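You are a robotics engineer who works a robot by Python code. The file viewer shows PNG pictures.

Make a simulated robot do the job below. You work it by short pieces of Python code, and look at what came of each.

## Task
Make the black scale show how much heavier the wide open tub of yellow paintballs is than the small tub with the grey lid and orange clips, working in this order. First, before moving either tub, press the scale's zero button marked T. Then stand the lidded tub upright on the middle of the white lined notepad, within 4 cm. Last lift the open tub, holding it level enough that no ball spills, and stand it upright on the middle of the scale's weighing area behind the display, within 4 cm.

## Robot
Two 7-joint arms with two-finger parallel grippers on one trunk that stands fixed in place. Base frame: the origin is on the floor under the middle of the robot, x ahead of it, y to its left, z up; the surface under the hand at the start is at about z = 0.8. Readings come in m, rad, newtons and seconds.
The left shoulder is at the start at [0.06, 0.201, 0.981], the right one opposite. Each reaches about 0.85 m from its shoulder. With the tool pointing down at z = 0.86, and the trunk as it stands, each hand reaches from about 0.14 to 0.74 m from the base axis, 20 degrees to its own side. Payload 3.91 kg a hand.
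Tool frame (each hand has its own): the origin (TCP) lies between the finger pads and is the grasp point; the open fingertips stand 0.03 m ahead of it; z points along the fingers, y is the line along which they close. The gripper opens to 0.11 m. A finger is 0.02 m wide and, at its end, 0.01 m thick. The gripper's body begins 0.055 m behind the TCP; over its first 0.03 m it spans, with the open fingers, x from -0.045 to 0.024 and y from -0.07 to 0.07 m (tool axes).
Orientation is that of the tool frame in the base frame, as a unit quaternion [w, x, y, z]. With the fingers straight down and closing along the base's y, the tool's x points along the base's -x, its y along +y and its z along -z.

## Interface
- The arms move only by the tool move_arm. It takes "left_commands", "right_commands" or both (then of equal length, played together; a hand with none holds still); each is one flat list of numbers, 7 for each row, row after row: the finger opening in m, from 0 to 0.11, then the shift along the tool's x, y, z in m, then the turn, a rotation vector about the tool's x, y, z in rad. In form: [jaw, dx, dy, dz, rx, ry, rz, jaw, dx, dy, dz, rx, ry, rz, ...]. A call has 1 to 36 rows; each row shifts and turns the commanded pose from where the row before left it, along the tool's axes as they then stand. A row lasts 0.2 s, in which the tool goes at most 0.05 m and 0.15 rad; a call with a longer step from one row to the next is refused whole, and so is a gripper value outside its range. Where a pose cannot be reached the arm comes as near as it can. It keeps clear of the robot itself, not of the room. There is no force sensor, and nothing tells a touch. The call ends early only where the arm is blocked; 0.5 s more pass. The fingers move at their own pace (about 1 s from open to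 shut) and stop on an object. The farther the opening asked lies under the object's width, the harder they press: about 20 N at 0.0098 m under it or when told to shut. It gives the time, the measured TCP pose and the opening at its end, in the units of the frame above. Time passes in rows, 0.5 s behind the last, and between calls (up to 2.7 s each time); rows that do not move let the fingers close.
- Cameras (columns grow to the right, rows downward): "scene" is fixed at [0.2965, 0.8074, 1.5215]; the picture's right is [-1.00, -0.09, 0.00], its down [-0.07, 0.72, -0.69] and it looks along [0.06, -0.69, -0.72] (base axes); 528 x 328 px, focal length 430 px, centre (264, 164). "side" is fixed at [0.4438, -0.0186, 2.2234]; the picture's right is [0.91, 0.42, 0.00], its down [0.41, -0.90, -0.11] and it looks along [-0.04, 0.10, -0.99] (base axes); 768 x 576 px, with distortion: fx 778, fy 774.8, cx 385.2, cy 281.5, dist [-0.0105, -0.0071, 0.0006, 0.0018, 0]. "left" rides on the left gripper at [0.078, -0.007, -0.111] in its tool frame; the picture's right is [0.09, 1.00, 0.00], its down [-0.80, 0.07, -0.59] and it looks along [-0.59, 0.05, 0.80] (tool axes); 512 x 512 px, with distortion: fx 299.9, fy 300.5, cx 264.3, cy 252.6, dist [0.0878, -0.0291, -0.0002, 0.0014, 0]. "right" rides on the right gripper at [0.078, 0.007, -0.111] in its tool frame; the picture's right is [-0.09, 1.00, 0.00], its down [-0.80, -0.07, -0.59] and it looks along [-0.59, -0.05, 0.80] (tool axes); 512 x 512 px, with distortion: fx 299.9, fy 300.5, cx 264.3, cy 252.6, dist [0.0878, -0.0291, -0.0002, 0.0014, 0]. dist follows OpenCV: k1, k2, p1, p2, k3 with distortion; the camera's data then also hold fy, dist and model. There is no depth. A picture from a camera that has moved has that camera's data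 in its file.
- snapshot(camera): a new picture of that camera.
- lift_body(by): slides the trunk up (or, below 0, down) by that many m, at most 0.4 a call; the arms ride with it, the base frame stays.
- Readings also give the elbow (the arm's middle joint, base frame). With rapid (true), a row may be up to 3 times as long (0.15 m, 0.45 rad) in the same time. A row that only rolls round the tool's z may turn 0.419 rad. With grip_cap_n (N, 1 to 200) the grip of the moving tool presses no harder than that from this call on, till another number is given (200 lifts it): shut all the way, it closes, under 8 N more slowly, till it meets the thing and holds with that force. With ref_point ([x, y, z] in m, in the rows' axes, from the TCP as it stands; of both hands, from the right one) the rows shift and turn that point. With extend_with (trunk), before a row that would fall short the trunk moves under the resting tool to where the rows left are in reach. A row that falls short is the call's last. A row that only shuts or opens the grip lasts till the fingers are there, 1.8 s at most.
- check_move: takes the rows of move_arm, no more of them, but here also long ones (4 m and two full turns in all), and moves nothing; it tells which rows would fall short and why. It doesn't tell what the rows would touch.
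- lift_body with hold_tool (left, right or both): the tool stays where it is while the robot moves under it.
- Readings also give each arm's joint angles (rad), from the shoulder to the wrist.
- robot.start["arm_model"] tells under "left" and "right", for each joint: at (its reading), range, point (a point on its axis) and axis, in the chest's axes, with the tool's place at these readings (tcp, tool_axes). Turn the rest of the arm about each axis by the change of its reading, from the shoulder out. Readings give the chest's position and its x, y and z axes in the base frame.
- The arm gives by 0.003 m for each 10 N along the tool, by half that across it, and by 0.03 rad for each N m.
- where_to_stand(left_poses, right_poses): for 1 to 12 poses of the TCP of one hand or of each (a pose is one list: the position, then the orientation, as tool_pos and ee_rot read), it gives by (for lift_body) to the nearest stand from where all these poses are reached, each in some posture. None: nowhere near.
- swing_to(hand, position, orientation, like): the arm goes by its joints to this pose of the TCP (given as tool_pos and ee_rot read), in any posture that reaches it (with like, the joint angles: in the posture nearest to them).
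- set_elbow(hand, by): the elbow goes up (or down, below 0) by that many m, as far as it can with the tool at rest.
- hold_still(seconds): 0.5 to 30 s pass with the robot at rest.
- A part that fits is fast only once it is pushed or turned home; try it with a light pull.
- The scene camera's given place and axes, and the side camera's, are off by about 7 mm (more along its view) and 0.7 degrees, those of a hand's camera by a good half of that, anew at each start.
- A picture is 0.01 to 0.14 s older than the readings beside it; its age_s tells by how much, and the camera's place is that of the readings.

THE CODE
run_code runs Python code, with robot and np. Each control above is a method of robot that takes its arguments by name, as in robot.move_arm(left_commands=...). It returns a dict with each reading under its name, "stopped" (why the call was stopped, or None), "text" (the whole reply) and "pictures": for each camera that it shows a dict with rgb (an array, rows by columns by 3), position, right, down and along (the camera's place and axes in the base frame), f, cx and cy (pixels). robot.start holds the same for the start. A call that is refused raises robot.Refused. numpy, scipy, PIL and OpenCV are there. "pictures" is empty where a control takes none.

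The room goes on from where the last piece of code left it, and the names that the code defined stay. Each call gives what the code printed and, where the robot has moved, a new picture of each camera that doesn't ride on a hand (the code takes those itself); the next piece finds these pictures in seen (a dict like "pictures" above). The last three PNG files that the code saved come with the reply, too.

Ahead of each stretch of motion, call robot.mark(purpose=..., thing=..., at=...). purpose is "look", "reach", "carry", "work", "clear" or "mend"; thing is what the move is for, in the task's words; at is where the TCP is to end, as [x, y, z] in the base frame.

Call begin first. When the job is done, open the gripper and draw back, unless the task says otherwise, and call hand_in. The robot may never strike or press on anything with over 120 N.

Request:
begin()

```text
The code runs in /workdir/runs/start0.
clock: 0.0
left_tool_pos: [0.2622, 0.362, 1.1112]
left_ee_rot: [-0.001, 0.0, 1.0, 0.0]
left_finger_gap: 0.1099
left_joint angles: [0.211, -0.318, 0.026, 1.73, -0.337, 1.656, -0.227]
left_elbow: [-0.043, 0.2925, 1.2881]
right_tool_pos: [0.4465, 0.0028, 1.0921]
right_ee_rot: [0.0, -0.001, 1.0, 0.001]
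right_finger_gap: 0.1102
right_joint angles: [-0.588, 0.567, 0.124, 1.194, -0.332, 1.616, 0.724]
right_elbow: [0.2126, -0.2023, 1.2835]
trunk travel left (down, up): [-0.425, 0.165]
chest position: [0.0014, 0.001, 0.9809]
chest axes: [[1.0, 0.0, -0.0011], [0.0, 1.0, -0.0007], [0.0011, 0.0007, 1.0]]
at 0 s; pictures: scene, side
```

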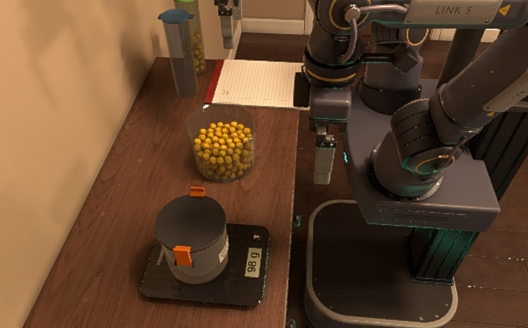

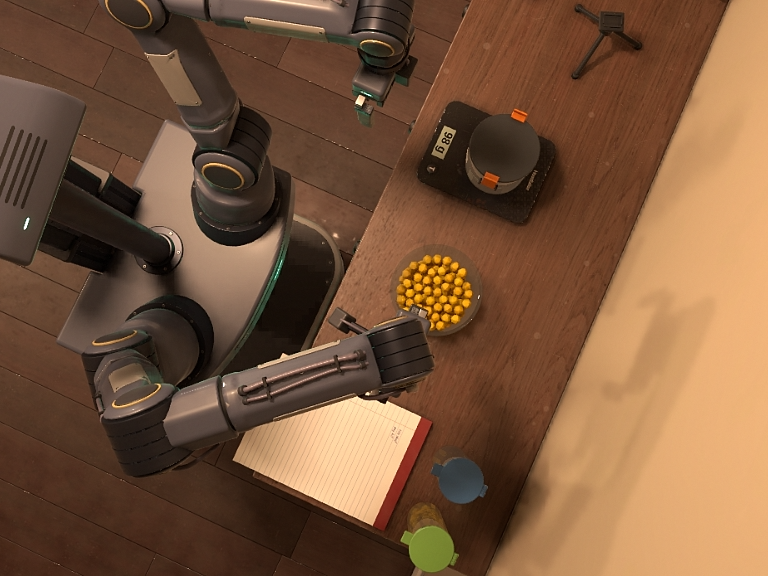

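```python
import numpy as np, cv2
from PIL import Image
s=robot.start
print(s.keys())
for k,v in s['pictures'].items():
    print(k,{a:(b if a!='rgb' else b.shape) for a,b in v.items()})
print(s['arm_model'])
P={}
for c in ['scene','side','left','right']:
    r=robot.snapshot(camera=c)
    P[c]=r['pictures'][c]
    print(c,{a:(b if a!='rgb' else b.shape) for a,b in P[c].items()})
Image.fromarray(P['scene']['rgb']).resize((1584,984),Image.LANCZOS).save('a.png')
Image.fromarray(np.hstack([P['left']['rgb'],P['right']['rgb']])).save('b.png')
Image.fromarray(P['side']['rgb'][60:360,340:640]).resize((1200,1200),Image.LANCZOS).save('c.png')
```

```text
dict_keys(['stopped', 'text', 'clock', 'left_tool_pos', 'left_ee_rot', 'left_finger_gap', 'left_joint angles', 'left_elbow', 'right_tool_pos', 'right_ee_rot', 'right_finger_gap', 'right_joint angles', 'right_elbow', 'trunk travel left (down, up)', 'chest position', 'chest axes', 'pictures', 'arm_model'])
scene {'position': array([0.2965, 0.8074, 1.5215]), 'right': array([-0.9959, -0.0905,  0.    ]), 'down': array([-0.0652,  0.7174, -0.6936]), 'along': array([ 0.0628, -0.6908, -0.7204]), 'f': 429.5, 'cx': 264.0, 'cy': 164.0, 'age_s': 0.1, 'rgb': (328, 528, 3)}
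right {'position': array([0.366 , 0.0101, 1.2045]), 'right': array([ 0.0889,  0.996 , -0.0014]), 'down': array([ 0.8018, -0.0707,  0.5934]), 'along': array([ 0.591 , -0.0539, -0.805 ]), 'f': 299.9, 'cx': 264.3, 'cy': 252.6, 'fy': 300.5, 'dist': array([ 0.0878, -0.0291, -0.0002,  0.0014,  0.    ]), 'model': 'radial', 'age_s': 0.044, 'rgb': (512, 512, 3)}
left {'position': array([0.1829, 0.3551, 1.2219]), 'right': array([-8.87e-02,  9.96e-01, -8.00e-04]), 'down': array([0.8012, 0.0718, 0.594 ]), 'along': array([ 0.5917,  0.052 , -0.8045]), 'f': 299.9, 'cx': 264.3, 'cy': 252.6, 'fy': 300.5, 'dist': array([ 0.0878, -0.0291, -0.0002,  0.0014,  0.    ]), 'model': 'radial', 'age_s': 0.039, 'rgb': (512, 512, 3)}
side {'position': array([ 0.4438, -0.0186,  2.2234]), 'right': array([0.9091, 0.4167, 0.    ]), 'down': array([ 0.4143, -0.9039, -0.1062]), 'along': array([-0.0442,  0.0965, -0.9943]), 'f': 778.0, 'cx': 385.2, 'cy': 281.5, 'fy': 774.8, 'dist': array([-0.0105, -0.0071,  0.0006,  0.0018,  0.    ]), 'model': 'radial', 'age_s': 0.066, 'rgb': (576, 768, 3)}
{'left': {'at': [0.21049, -0.31713, 0.02583, 1.72997, -0.33702, 1.65632, -0.22724], 'range': [[-2.25147, 2.25147], [-1.46608, 2.05949], [-2.56563, 2.56563], [0.03491, 2.6529], [-2.86234, 2.86234], [-2.00713, 2.00713], [-3.00197, 3.00197]], 'point': [[0.0591, 0.1456, -0.1508], [0.0589, 0.2007, 0.0004], [0.0279, 0.2274, 0.0932], [-0.0445, 0.2899, 0.3096], [0.0524, 0.3123, 0.3183], [0.2583, 0.3598, 0.3367], [0.2584, 0.3599, 0.2667]], 'axis': [[-0.001, 0.3422, 0.9396], [-0.2086, 0.9189, -0.3349], [0.306, -0.2639, -0.9147], [-0.1845, 0.9261, -0.3289], [-0.9707, -0.2242, -0.0867], [-0.2251, 0.9743, 0.0005], [-0.0011, -0.0008, 1.0]], 'slides': [False, False, False, False, False, False, False], 'tcp': [0.2585, 0.36, 0.1317], 'tool_axes':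 [[-1.0, 0.0001, -0.0011], [0.0001, 1.0, 0.0008], [0.0011, 0.0008, -1.0]]}, 'right': {'at': [-0.5887, 0.56688, 0.12409, 1.19346, -0.33144, 1.61617, 0.72484], 'range': [[-2.25147, 2.25147], [-1.46608, 2.05949], [-2.56563, 2.56563], [0.03491, 2.6529], [-2.86234, 2.86234], [-2.00713, 2.00713], [-3.00197, 3.00197]], 'point': [[0.0591, -0.1468, -0.151], [0.0589, -0.2021, 0.0001], [0.1041, -0.2031, 0.0909], [0.2095, -0.2054, 0.3027], [0.2842, -0.1393, 0.3074], [0.4429, 0.0012, 0.3172], [0.4429, 0.0012, 0.2472]], 'axis': [[0.001, 0.3436, -0.9391], [-0.5556, 0.781, 0.2851], [0.4457, -0.0098, 0.8952], [-0.6382, 0.6978, 0.3253], [0.7479, 0.6622, 0.0466], [-0.6629, 0.7487, 0.0003], [0.0007, 0.001, -1.0]], 'slides': [False, False, False, False, False, False, False], 'tcp': [0.443, 0.0014, 0.1122], 'tool_axes': [[-1.0, 0.0002, -0.0007], [0.0002, 1.0, 0.001], [0.0007, 0.001, -1.0]]}}
scene {'position': array([0.2965, 0.8074, 1.5215]), 'right': array([-0.9959, -0.0905,  0.    ]), 'down': array([-0.0652,  0.7174, -0.6936]), 'along': array([ 0.0628, -0.6908, -0.7204]), 'f': 429.5, 'cx': 264.0, 'cy': 164.0, 'age_s': 0.1, 'rgb': (328, 528, 3)}
side {'position': array([ 0.4438, -0.0186,  2.2234]), 'right': array([0.9091, 0.4167, 0.    ]), 'down': array([ 0.4143, -0.9039, -0.1062]), 'along': array([-0.0442,  0.0965, -0.9943]), 'f': 778.0, 'cx': 385.2, 'cy': 281.5, 'fy': 774.8, 'dist': array([-0.0105, -0.0071,  0.0006,  0.0018,  0.    ]), 'model': 'radial', 'age_s': 0.066, 'rgb': (576, 768, 3)}
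left {'position': array([0.1829, 0.3551, 1.2219]), 'right': array([-8.87e-02,  9.96e-01, -8.00e-04]), 'down': array([0.8012, 0.0718, 0.594 ]), 'along': array([ 0.5917,  0.052 , -0.8045]), 'f': 299.9, 'cx': 264.3, 'cy': 252.6, 'fy': 300.5, 'dist': array([ 0.0878, -0.0291, -0.0002,  0.0014,  0.    ]), 'model': 'radial', 'age_s': 0.039, 'rgb': (512, 512, 3)}
right {'position': array([0.366 , 0.0101, 1.2045]), 'right': array([ 0.0889,  0.996 , -0.0014]), 'down': array([ 0.8018, -0.0707,  0.5934]), 'along': array([ 0.591 , -0.0539, -0.805 ]), 'f': 299.9, 'cx': 264.3, 'cy': 252.6, 'fy': 300.5, 'dist': array([ 0.0878, -0.0291, -0.0002,  0.0014,  0.    ]), 'model': 'radial', 'age_s': 0.044, 'rgb': (512, 512, 3)}
at 0 s; pictures: a.png, b.png, c.png
```

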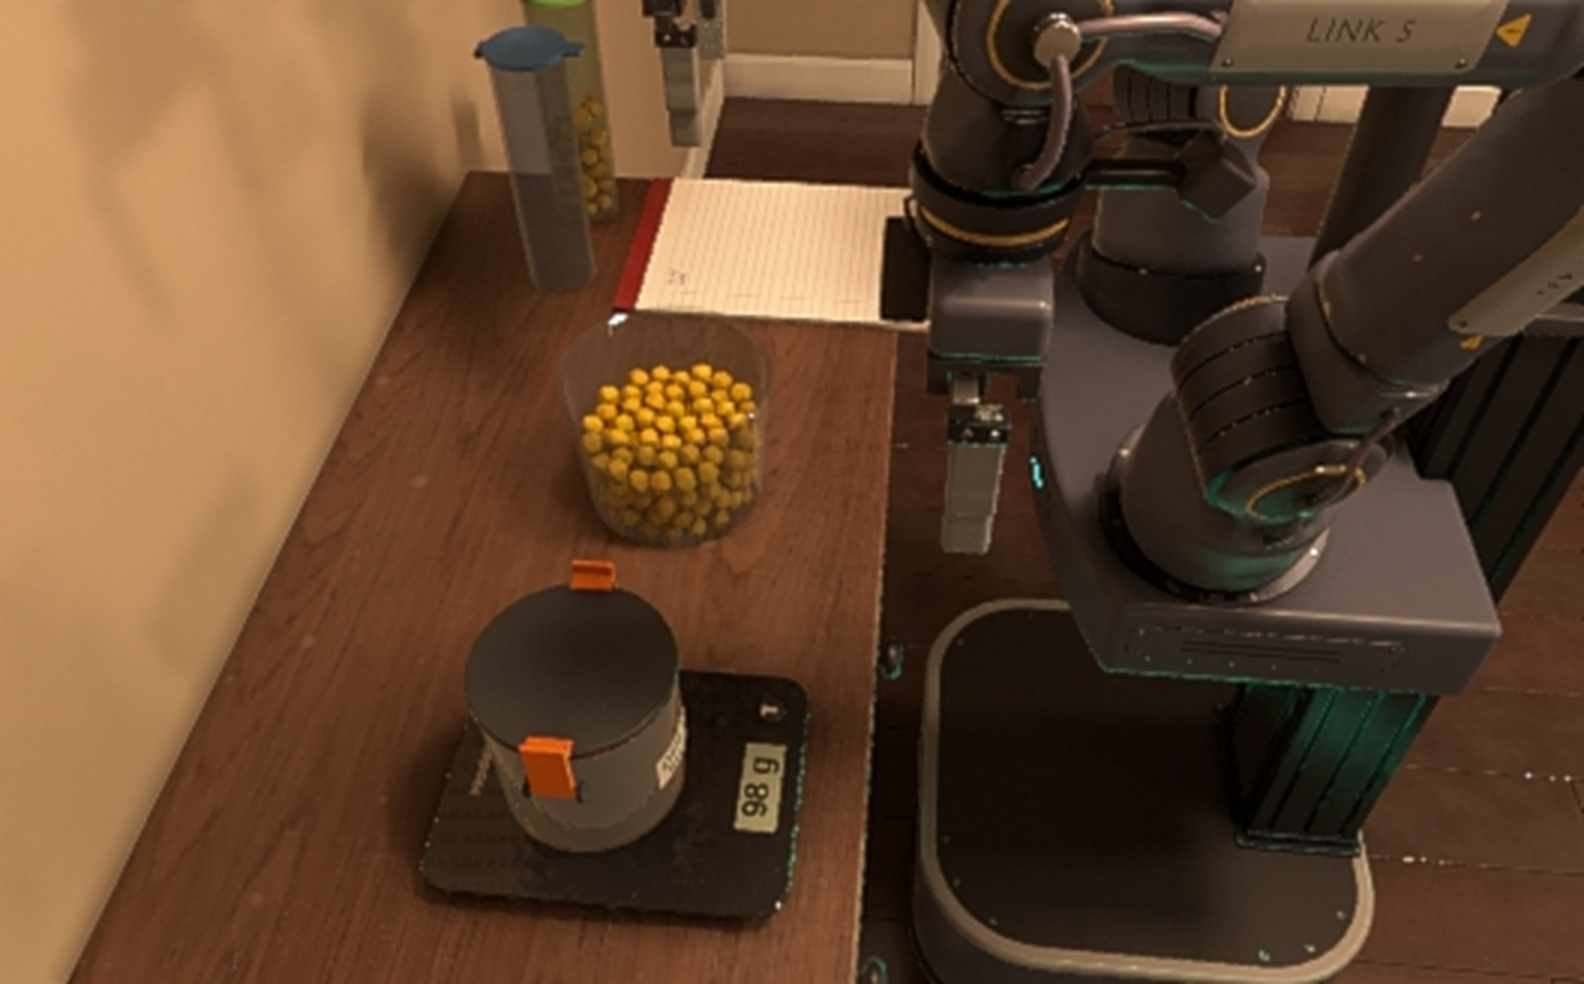

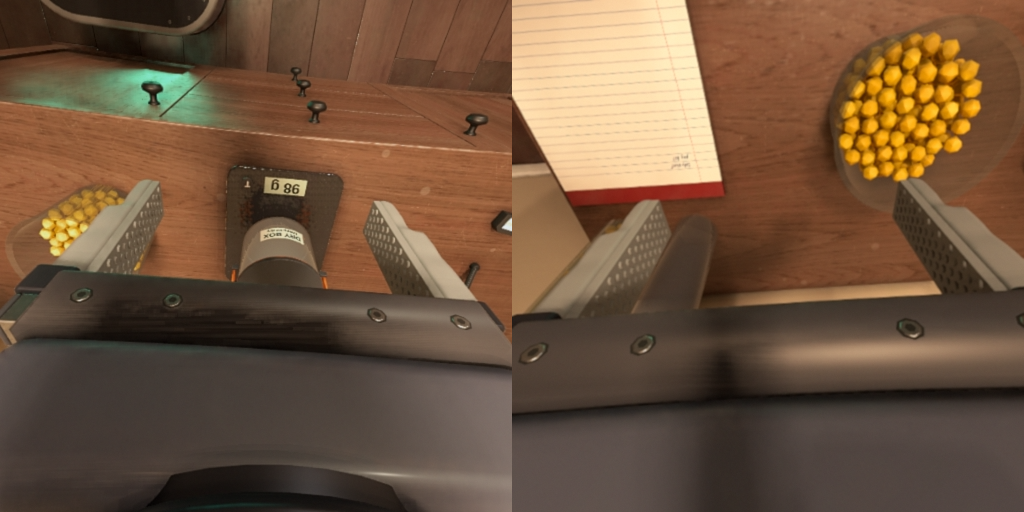

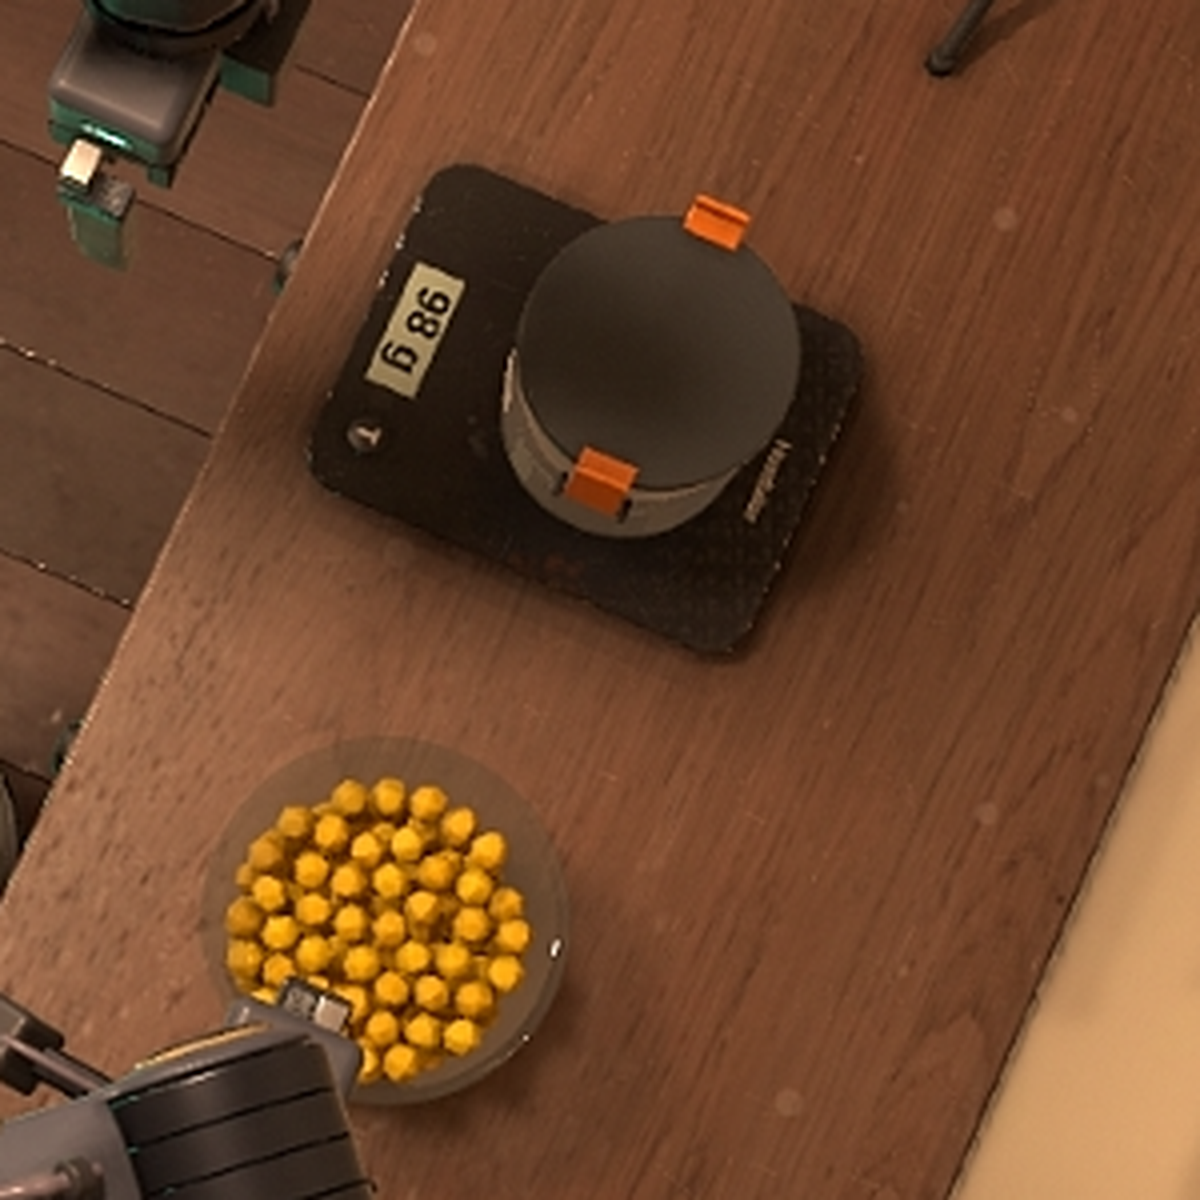

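```python
def K(c): return np.array([[c['f'],0,c['cx']],[0,c.get('fy',c['f']),c['cy']],[0,0,1.]])
def D(c): return np.array(c.get('dist',np.zeros(5)),float)
def Rm(c): return np.array([c['right'],c['down'],c['along']],float)
def ray(c,u,v):
    n=cv2.undistortPoints(np.array([[[u,v]]],float),K(c),D(c))[0,0]
    d=Rm(c).T@np.array([n[0],n[1],1.]); return np.array(c['position'],float),d/np.linalg.norm(d)
def onz(c,u,v,z):
    o,d=ray(c,u,v); return o+d*(z-o[2])/d[2]
def proj(c,p):
    p=np.atleast_2d(np.array(p,float)); q=(p-c['position'])@Rm(c).T
    return cv2.projectPoints(q,np.zeros(3),np.zeros(3),K(c),D(c))[0].reshape(-1,2)
def tri(obs):
    A=np.zeros((3,3));b=np.zeros(3)
    for c,u,v in obs:
        o,d=ray(c,u,v);M=np.eye(3)-np.outer(d,d);A+=M;b+=M@o
    p=np.linalg.solve(A,b)
    return p.round(4),[ (proj(c,p)[0]-[u,v]).round(1) for c,u,v in obs]
def crop(c,x0,y0,x1,y1,sc,name,grid=10,pts=None,gamma=1):
    im=c['rgb'][y0:y1,x0:x1]
    if gamma!=1: im=(255*(im/255.)**gamma).astype(np.uint8)
    im=cv2.resize(im,None,fx=sc,fy=sc,interpolation=cv2.INTER_CUBIC).copy()
    for x in range((x0//grid+1)*grid,x1,grid):
        X=int((x-x0+.5)*sc); cv2.line(im,(X,0),(X,8),(0,255,255),1); cv2.putText(im,str(x),(X-12,20),0,.35,(0,255,255),1)
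    for y in range((y0//grid+1)*grid,y1,grid):
        Y=int((y-y0+.5)*sc); cv2.line(im,(0,Y),(8,Y),(0,255,255),1); cv2.putText(im,str(y),(10,Y+4),0,.35,(0,255,255),1)
    if pts is not None:
        for u,v in pts: cv2.circle(im,(int((u-x0+.5)*sc),int((v-y0+.5)*sc)),2,(0,255,0),-1)
    Image.fromarray(im).save(name)
P0=dict(P)
crop(P['scene'],130,175,290,320,8,'a.png',gamma=.7)
crop(P['side'],405,90,570,235,8,'b.png',gamma=.7)
crop(P['left'],210,150,360,300,8,'c.png',gamma=.7)
```

```text
at 0 s; pictures: a.png, b.png, c.png
```

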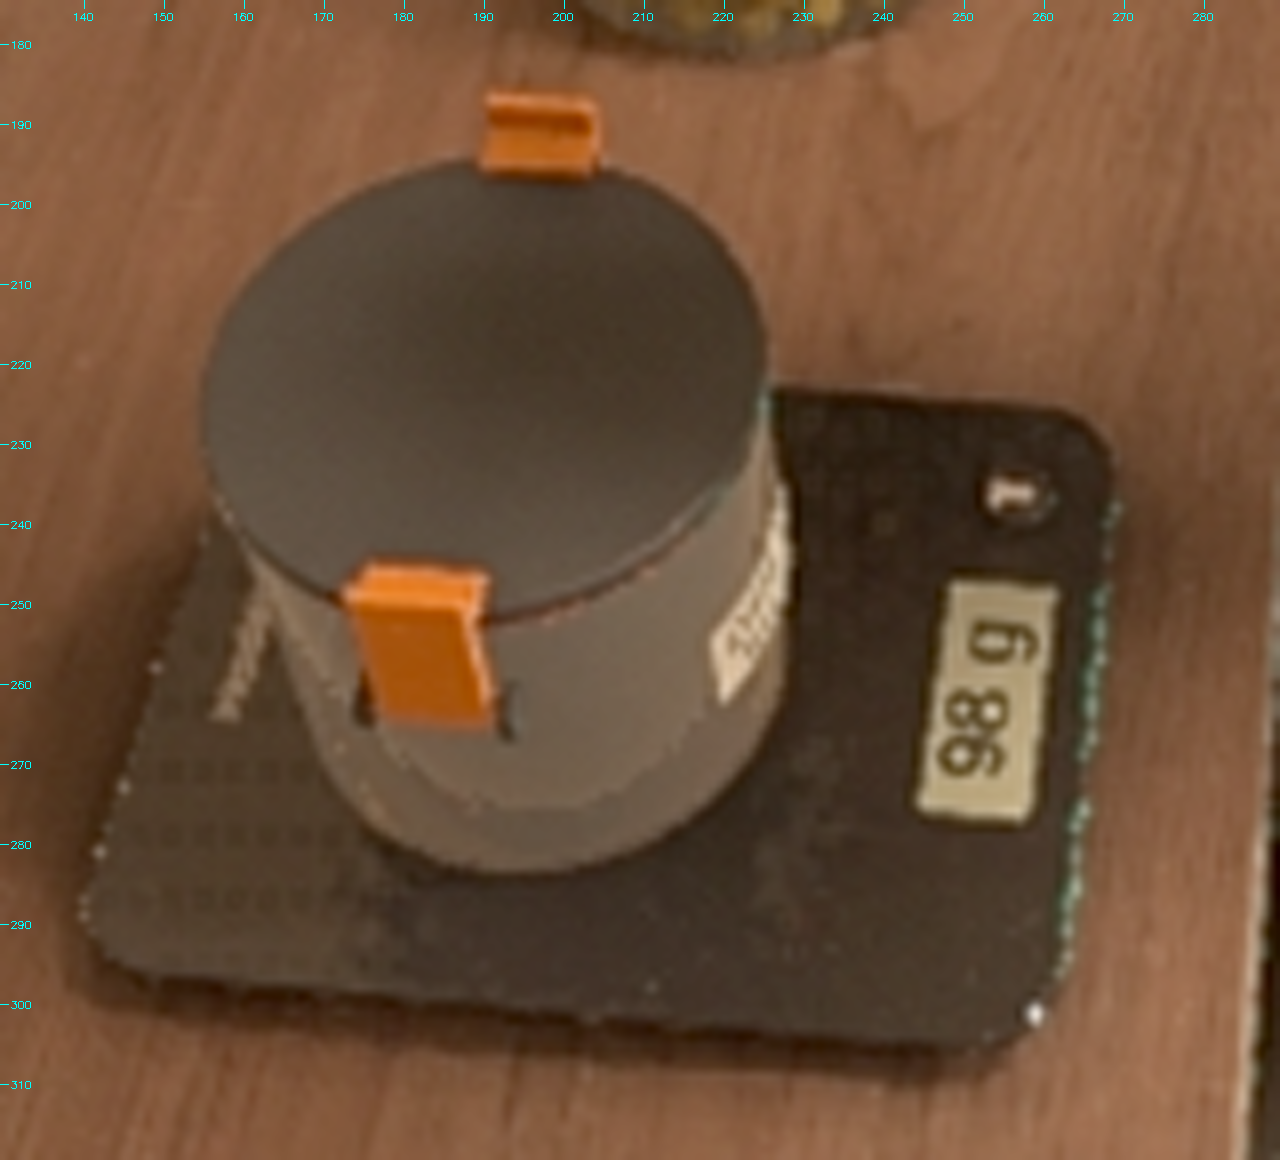

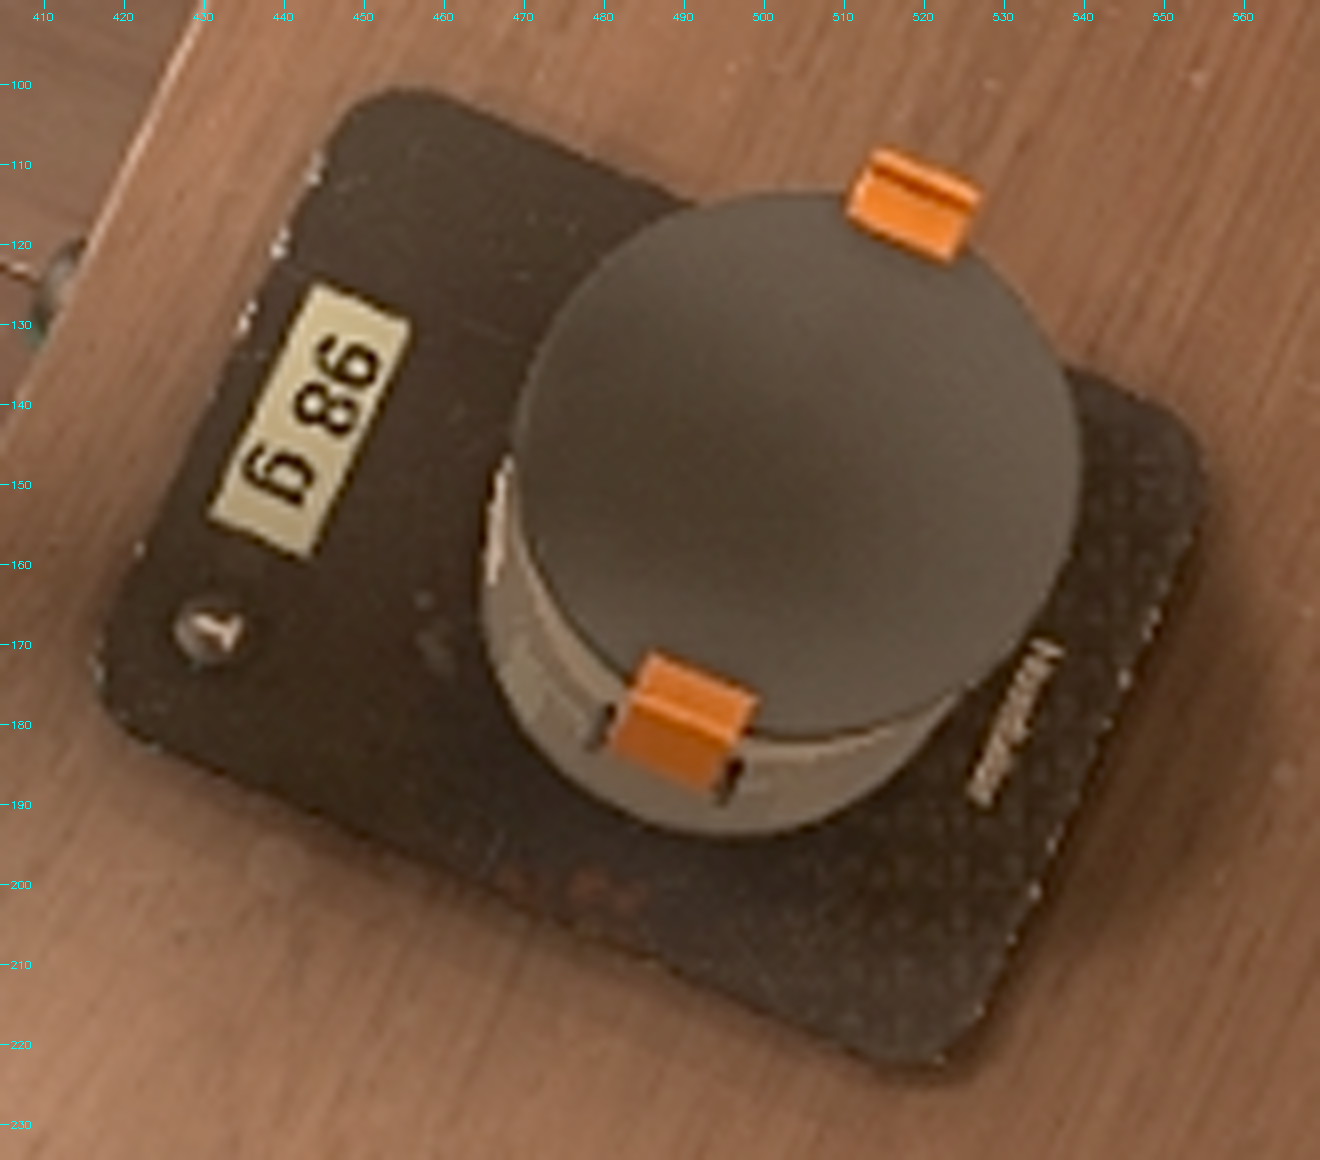

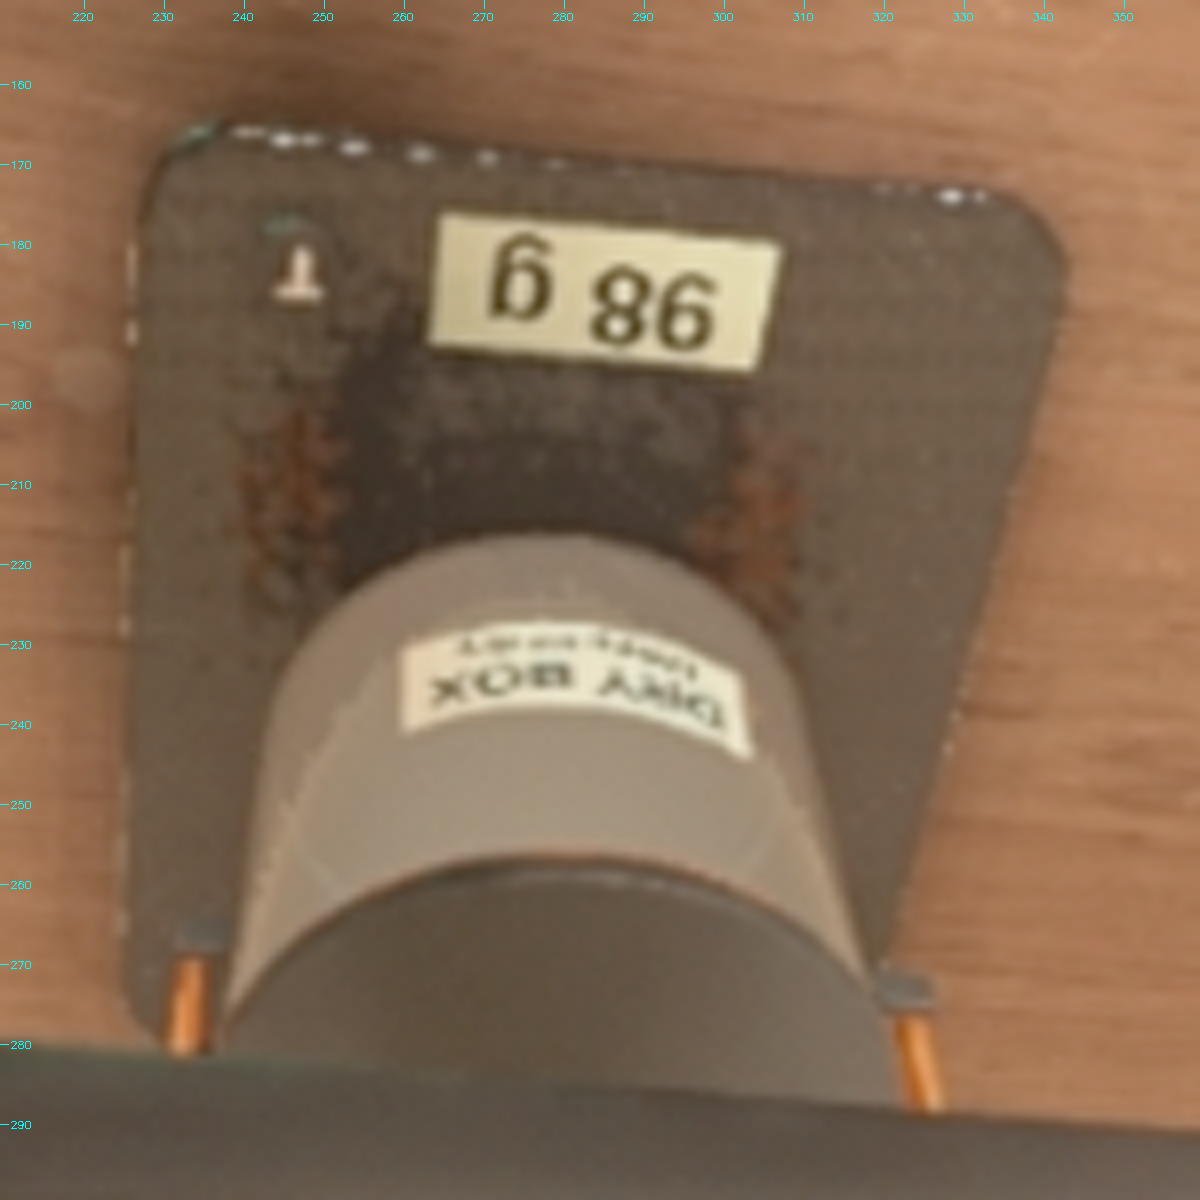

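```python
def cp(x0,y0,sc,X,Y): return (x0+X/sc-.5,y0+Y/sc-.5)
a=lambda X,Y:(P0['scene'],*cp(130,175,8,X,Y))
b=lambda X,Y:(P0['side'],*cp(405,90,8,X,Y))
c=lambda X,Y:(P0['left'],*cp(210,150,8,X,Y))
feat={'T':[a(1010,494),b(217,628),c(300,275)],
'd1':[a(950,579),b(308,558),c(429,343)],
'd2':[a(1060,586),b(208,515),c(441,212)],
'd3':[a(1028,824),b(314,281),c(781,245)],
'd4':[a(915,812),b(413,323),c(755,371)],
'clipN_topin1':[a(483,170),b(652,650)],
'clipN_topin2':[a(594,177),b(760,698)]}
for k,v in feat.items():
    print(k,tri(v))
    if len(v)==3: print('    ',tri(v[:2])[0],tri(v[1:])[0],tri([v[0],v[2]])[0])
crop(P['scene'],170,50,320,190,8,'a.png',gamma=.7)
crop(P['side'],375,225,500,350,9,'b.png',gamma=.7)
crop(P['right'],300,0,512,230,5,'c.png',gamma=.7)
```

```text
T (array([0.3613, 0.3426, 0.8286]), [array([-3.4,  2.2]), array([-5.2, -2. ]), array([-2.7,  3.1])])
     [0.3633 0.3409 0.8325] [0.3691 0.3475 0.803 ] [0.353  0.3456 0.8398]
d1 (array([0.3731, 0.3664, 0.8267]), [array([-3.5,  2.3]), array([-5.4, -1.8]), array([-2.5,  3.2])])
     [0.3752 0.3648 0.8308] [0.3816 0.3726 0.7999] [0.3646 0.3685 0.8369]
d2 (array([0.3477, 0.3663, 0.8279]), [array([-3.9,  2. ]), array([-5.5, -2.2]), array([-2.6,  3. ])])
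     [0.3498 0.3646 0.8311] [0.356  0.3725 0.7994] [0.3395 0.3687 0.8389]
d3 (array([0.3484, 0.4268, 0.8268]), [array([-3.6,  1.6]), array([-5. , -1.6]), array([-1.7,  2.5])])
     [0.3501 0.4258 0.8296] [0.356  0.4349 0.8001] [0.3417 0.4271 0.834 ]
d4 (array([0.3732, 0.4266, 0.8264]), [array([-3.3,  2. ]), array([-5.1, -1.2]), array([-1.7,  3. ])])
     [0.3752 0.4257 0.8305] [0.3813 0.4348 0.8003] [0.3662 0.4265 0.8331]
clipN_topin1 (array([0.4646, 0.3459, 0.9496]), [array([ 1.3, -0.1]), array([1.4, 0.2])])
clipN_topin2 (array([0.4662, 0.3426, 0.942 ]), [array([-12.5,   0.3]), array([-12.6,  -2.5])])
at 0 s; pictures: a.png, b.png, c.png
```

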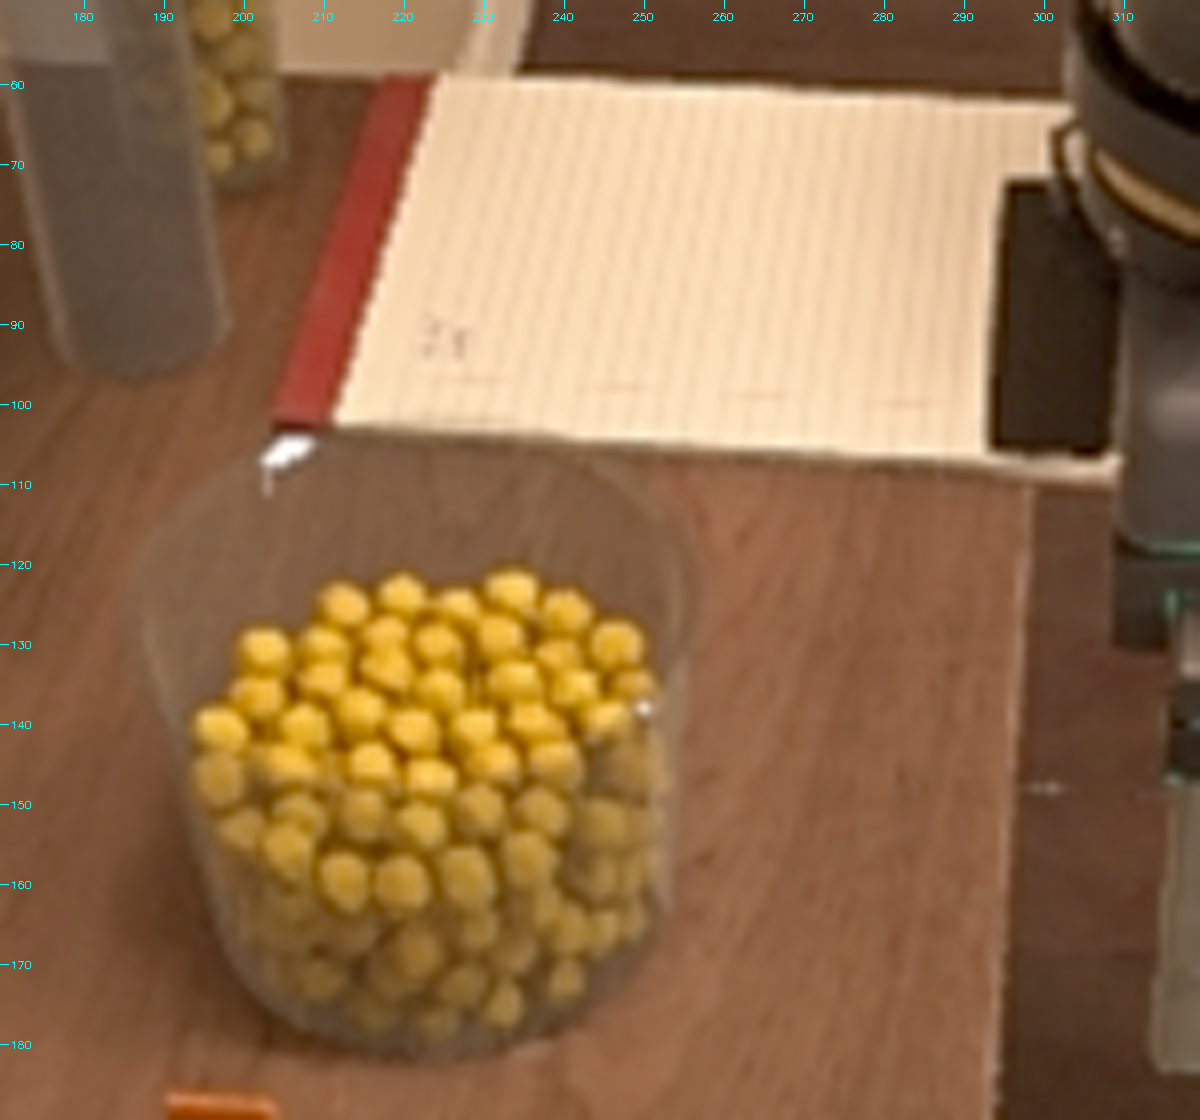

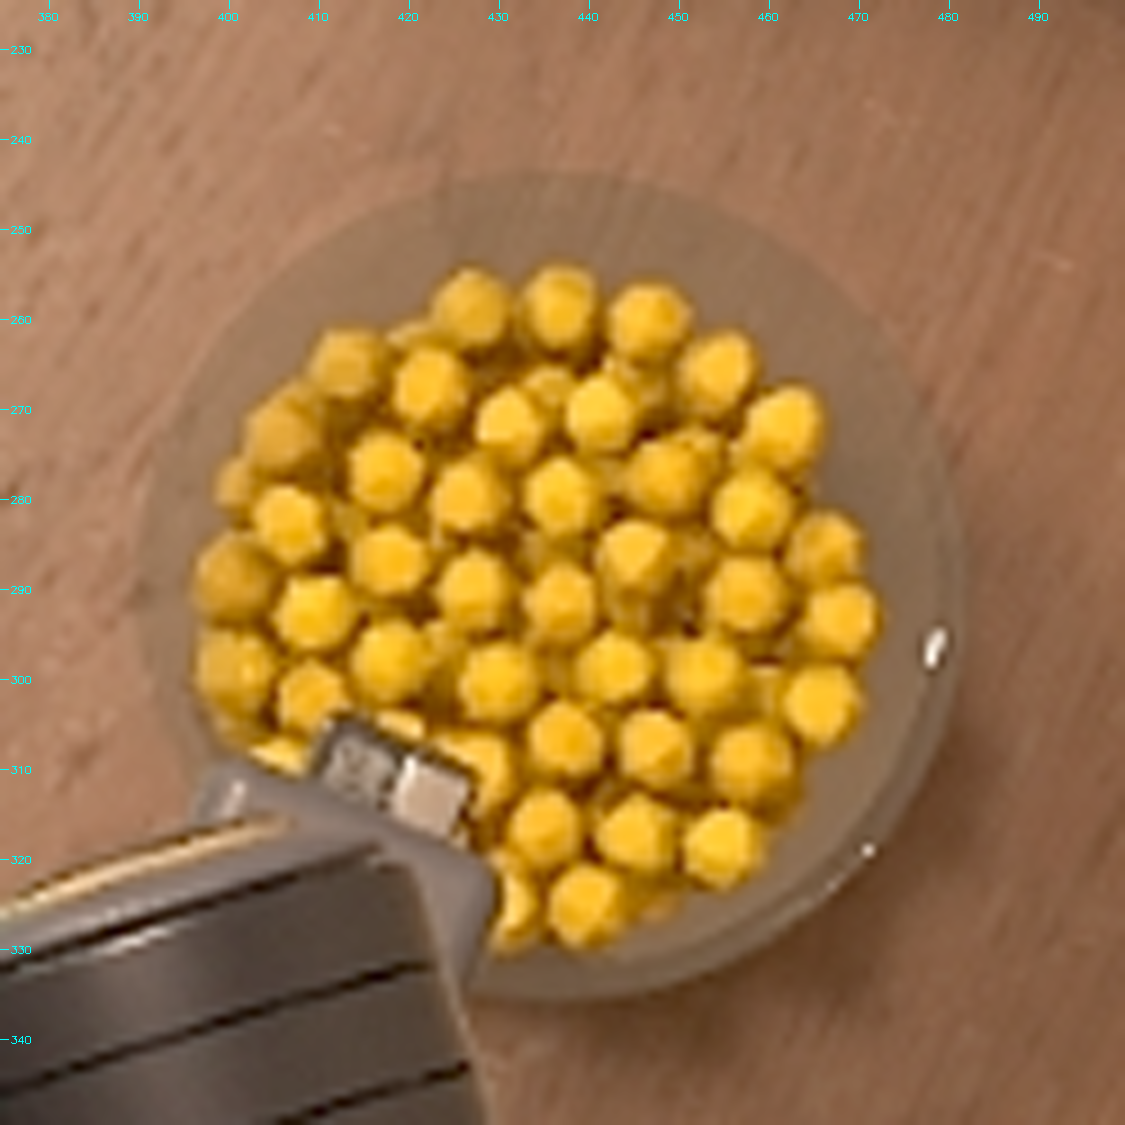

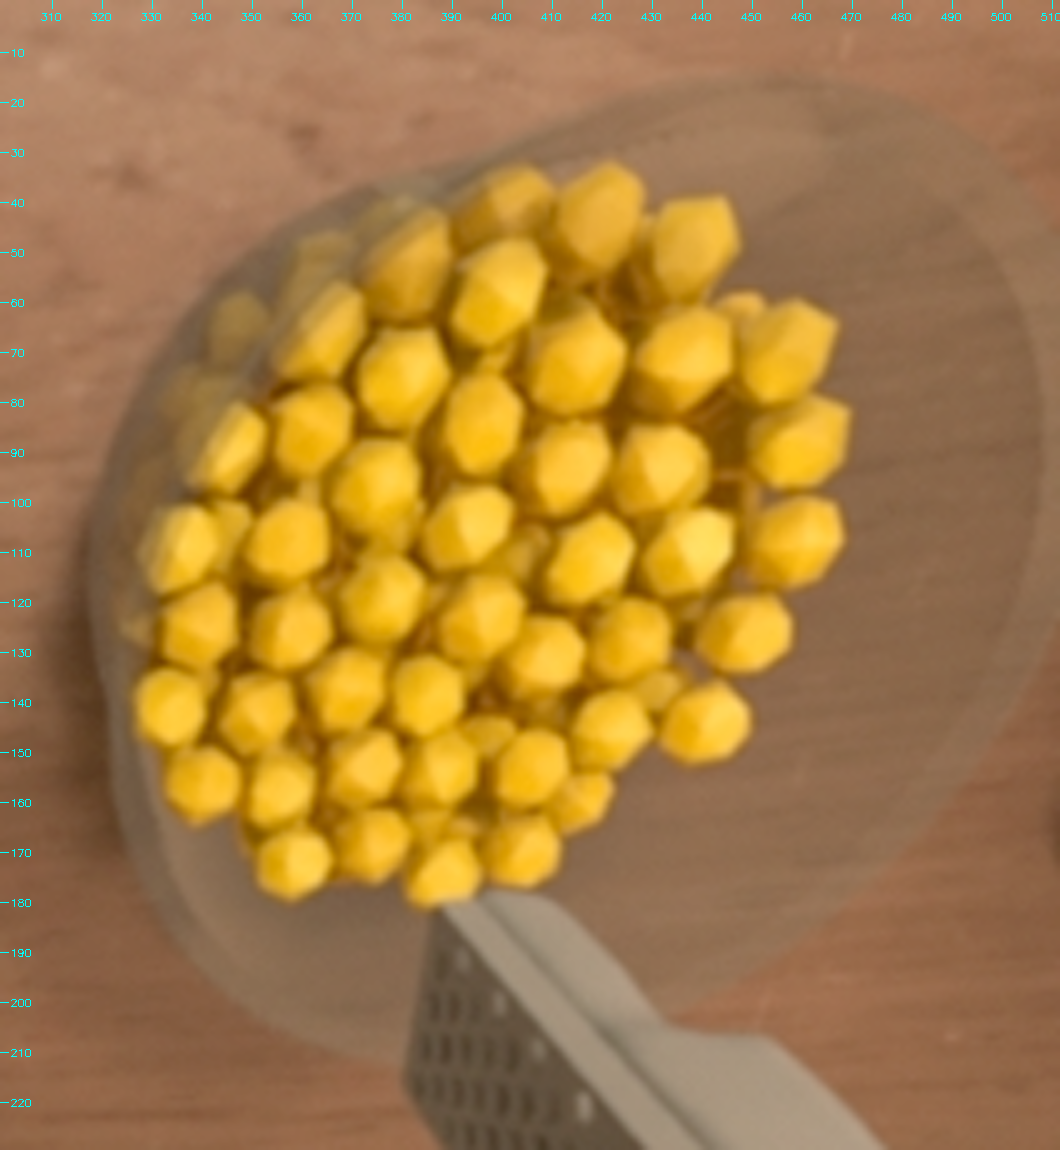

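```python
from scipy.spatial.transform import Rotation as Ro
def q2R(q): return Ro.from_quat([q[1],q[2],q[3],q[0]]).as_matrix()
def R2q(R):
    x,y,z,w=Ro.from_matrix(R).as_quat(); return [w,x,y,z]
def tips(st,h):
    p=np.array(st[h+'_tool_pos']);R=q2R(st[h+'_ee_rot']);g=st[h+'_finger_gap']/2
    return np.array([p+R@np.array([x,sy*y,.03]) for sy in(1,-1) for y in (g,g+.01) for x in (-.01,.01)])
T=np.vstack([tips(s,'left'),tips(s,'right')])
crop(P['scene'],190,0,370,200,6,'a.png',gamma=.7,pts=proj(P['scene'],T))
crop(P['side'],220,340,520,576,5,'b.png',gamma=.7,grid=20,pts=proj(P['side'],T))
crop(P['right'],0,0,512,330,3,'c.png',gamma=.8,grid=20,pts=proj(P['right'],T[8:]))
```

```text
at 0 s; pictures: a.png, b.png, c.png
```

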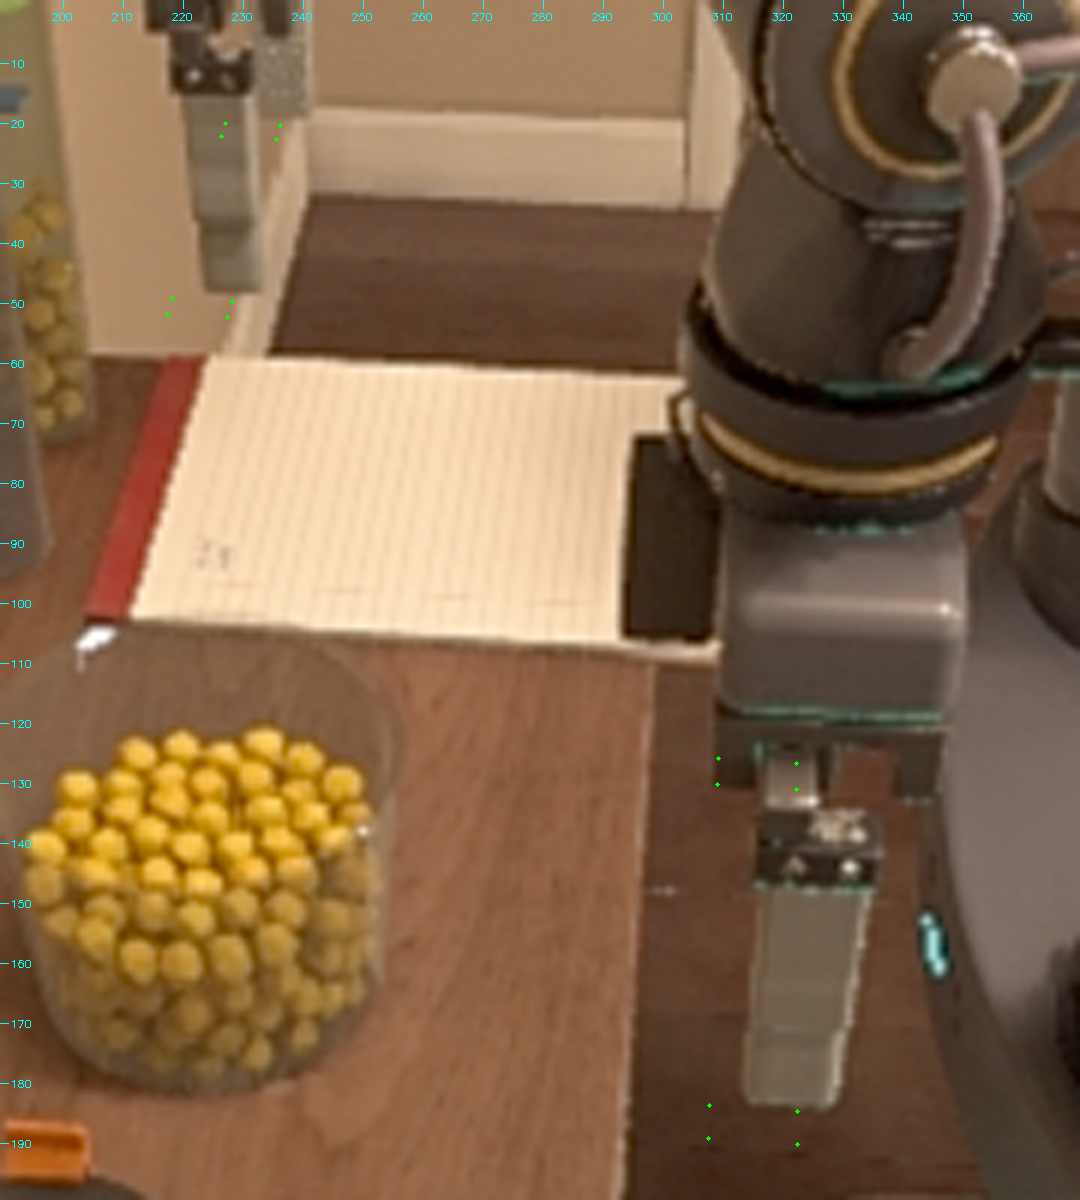

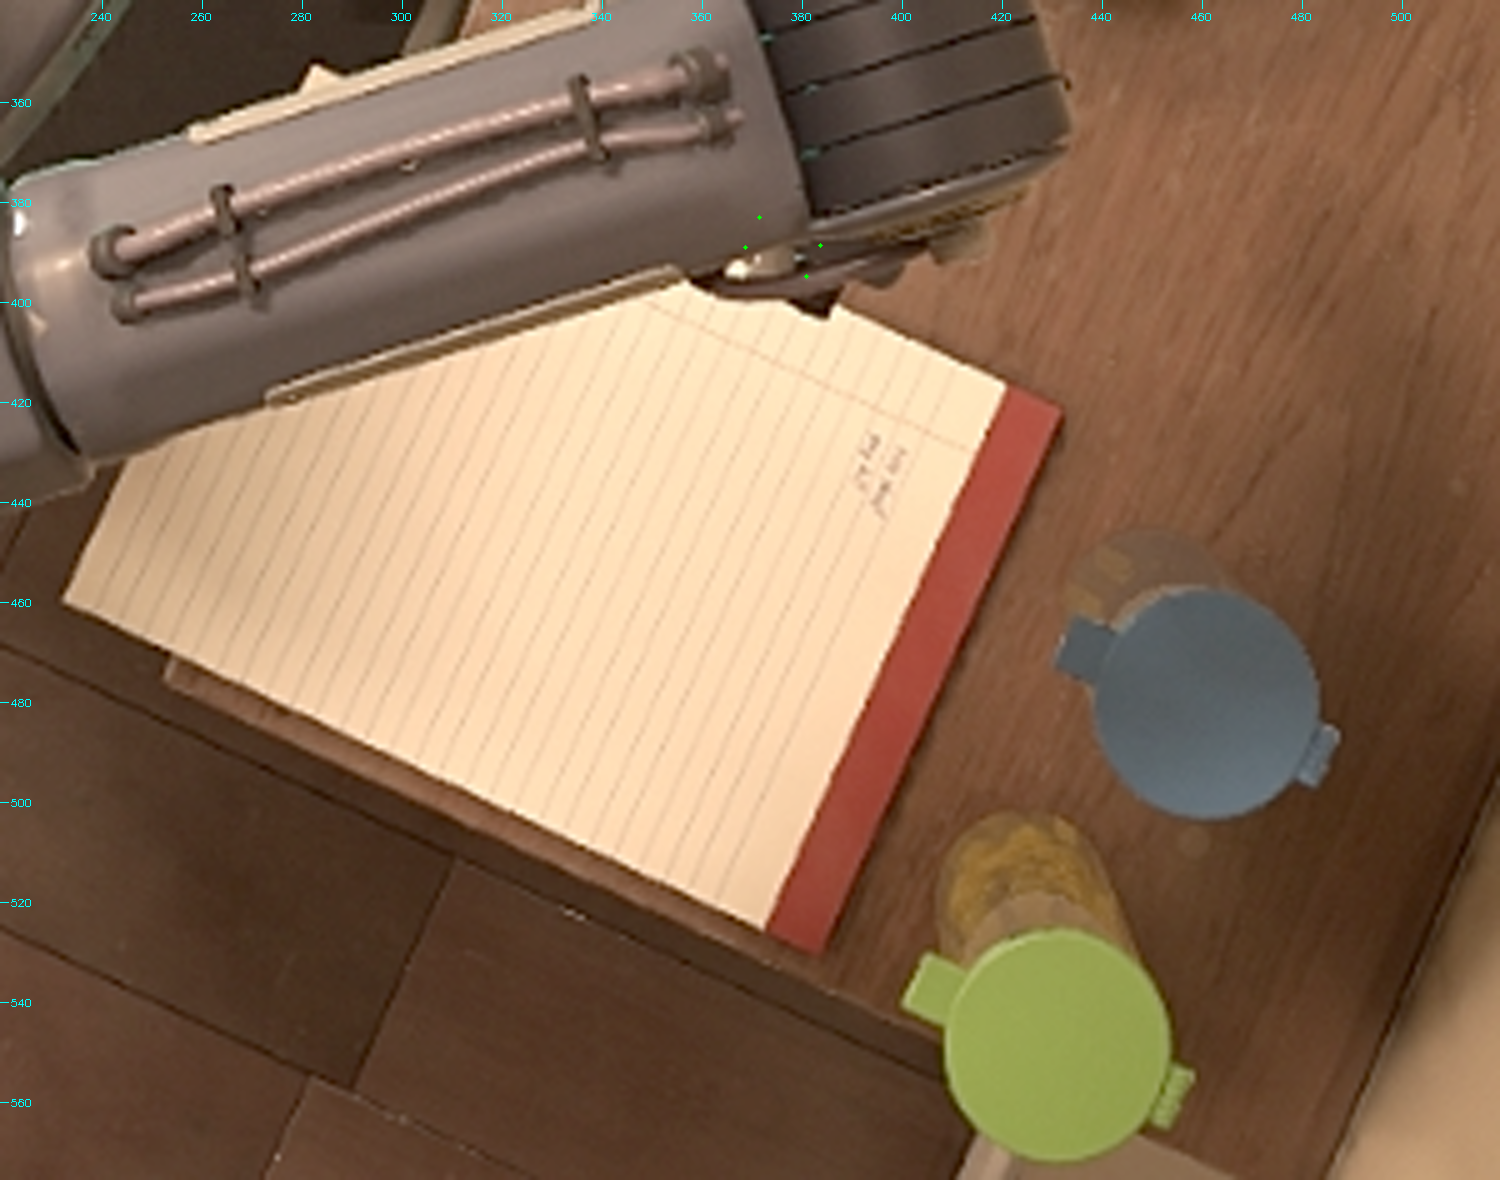

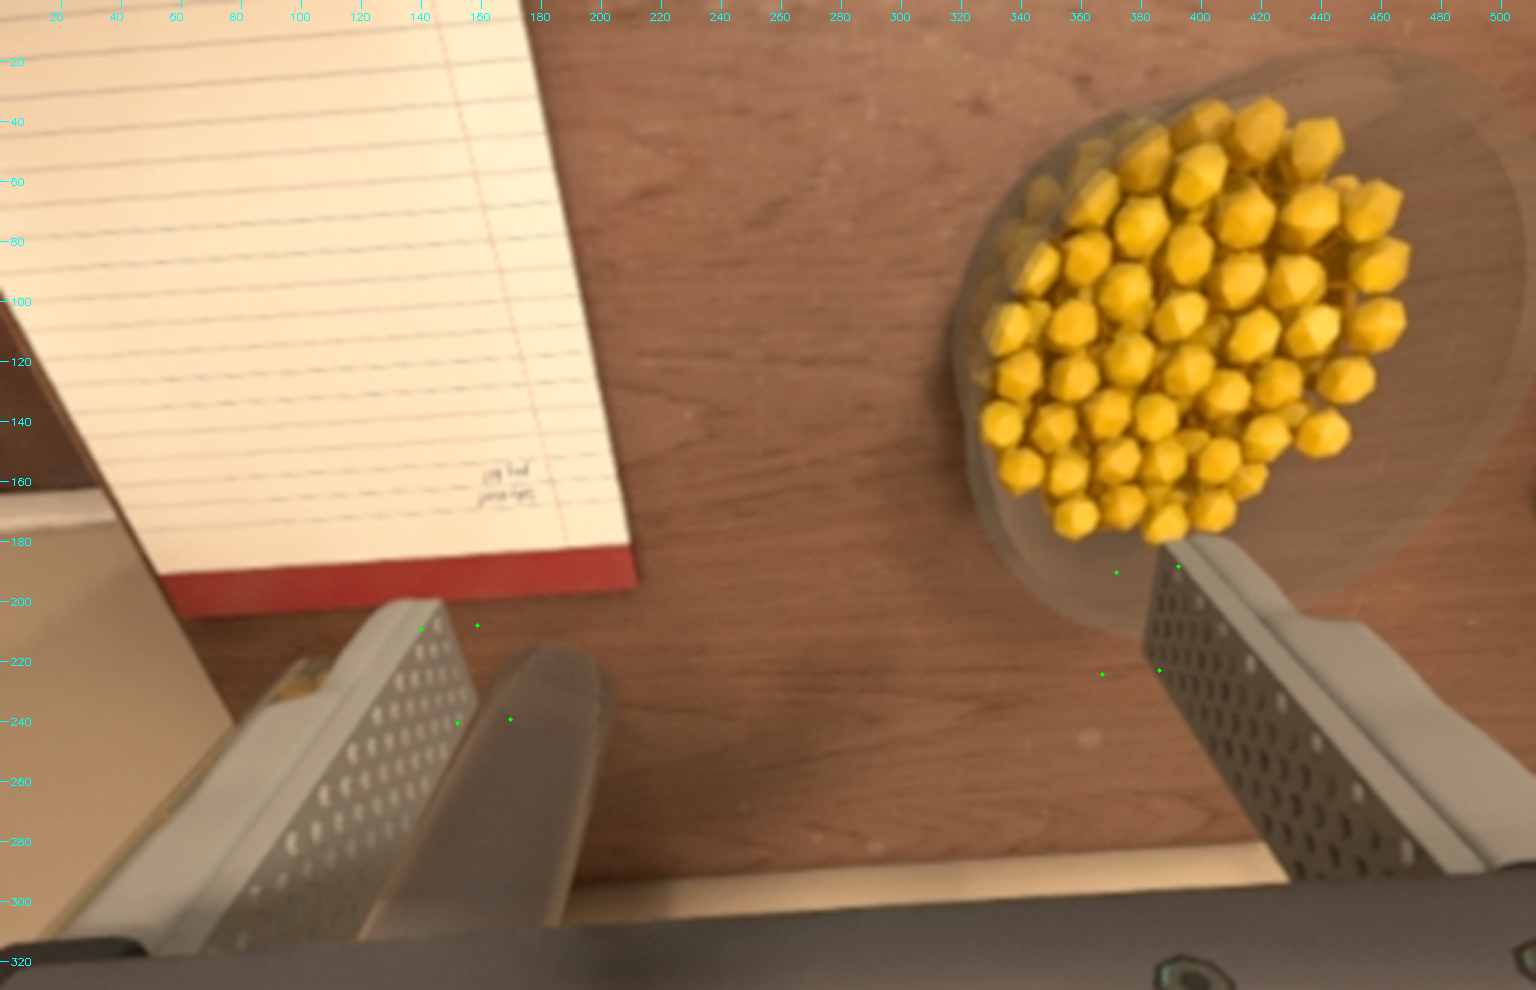

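```python
crop(P['left'],0,50,512,330,3,'a.png',gamma=.8,grid=20,pts=proj(P['left'],T[:8]))
crop(P['side'],330,30,480,180,8,'b.png',gamma=.7,grid=10,pts=proj(P['side'],T))
crop(P['side'],300,0,768,400,3,'c.png',gamma=.8,grid=20)
```

```text
at 0 s; pictures: a.png, b.png, c.png
```

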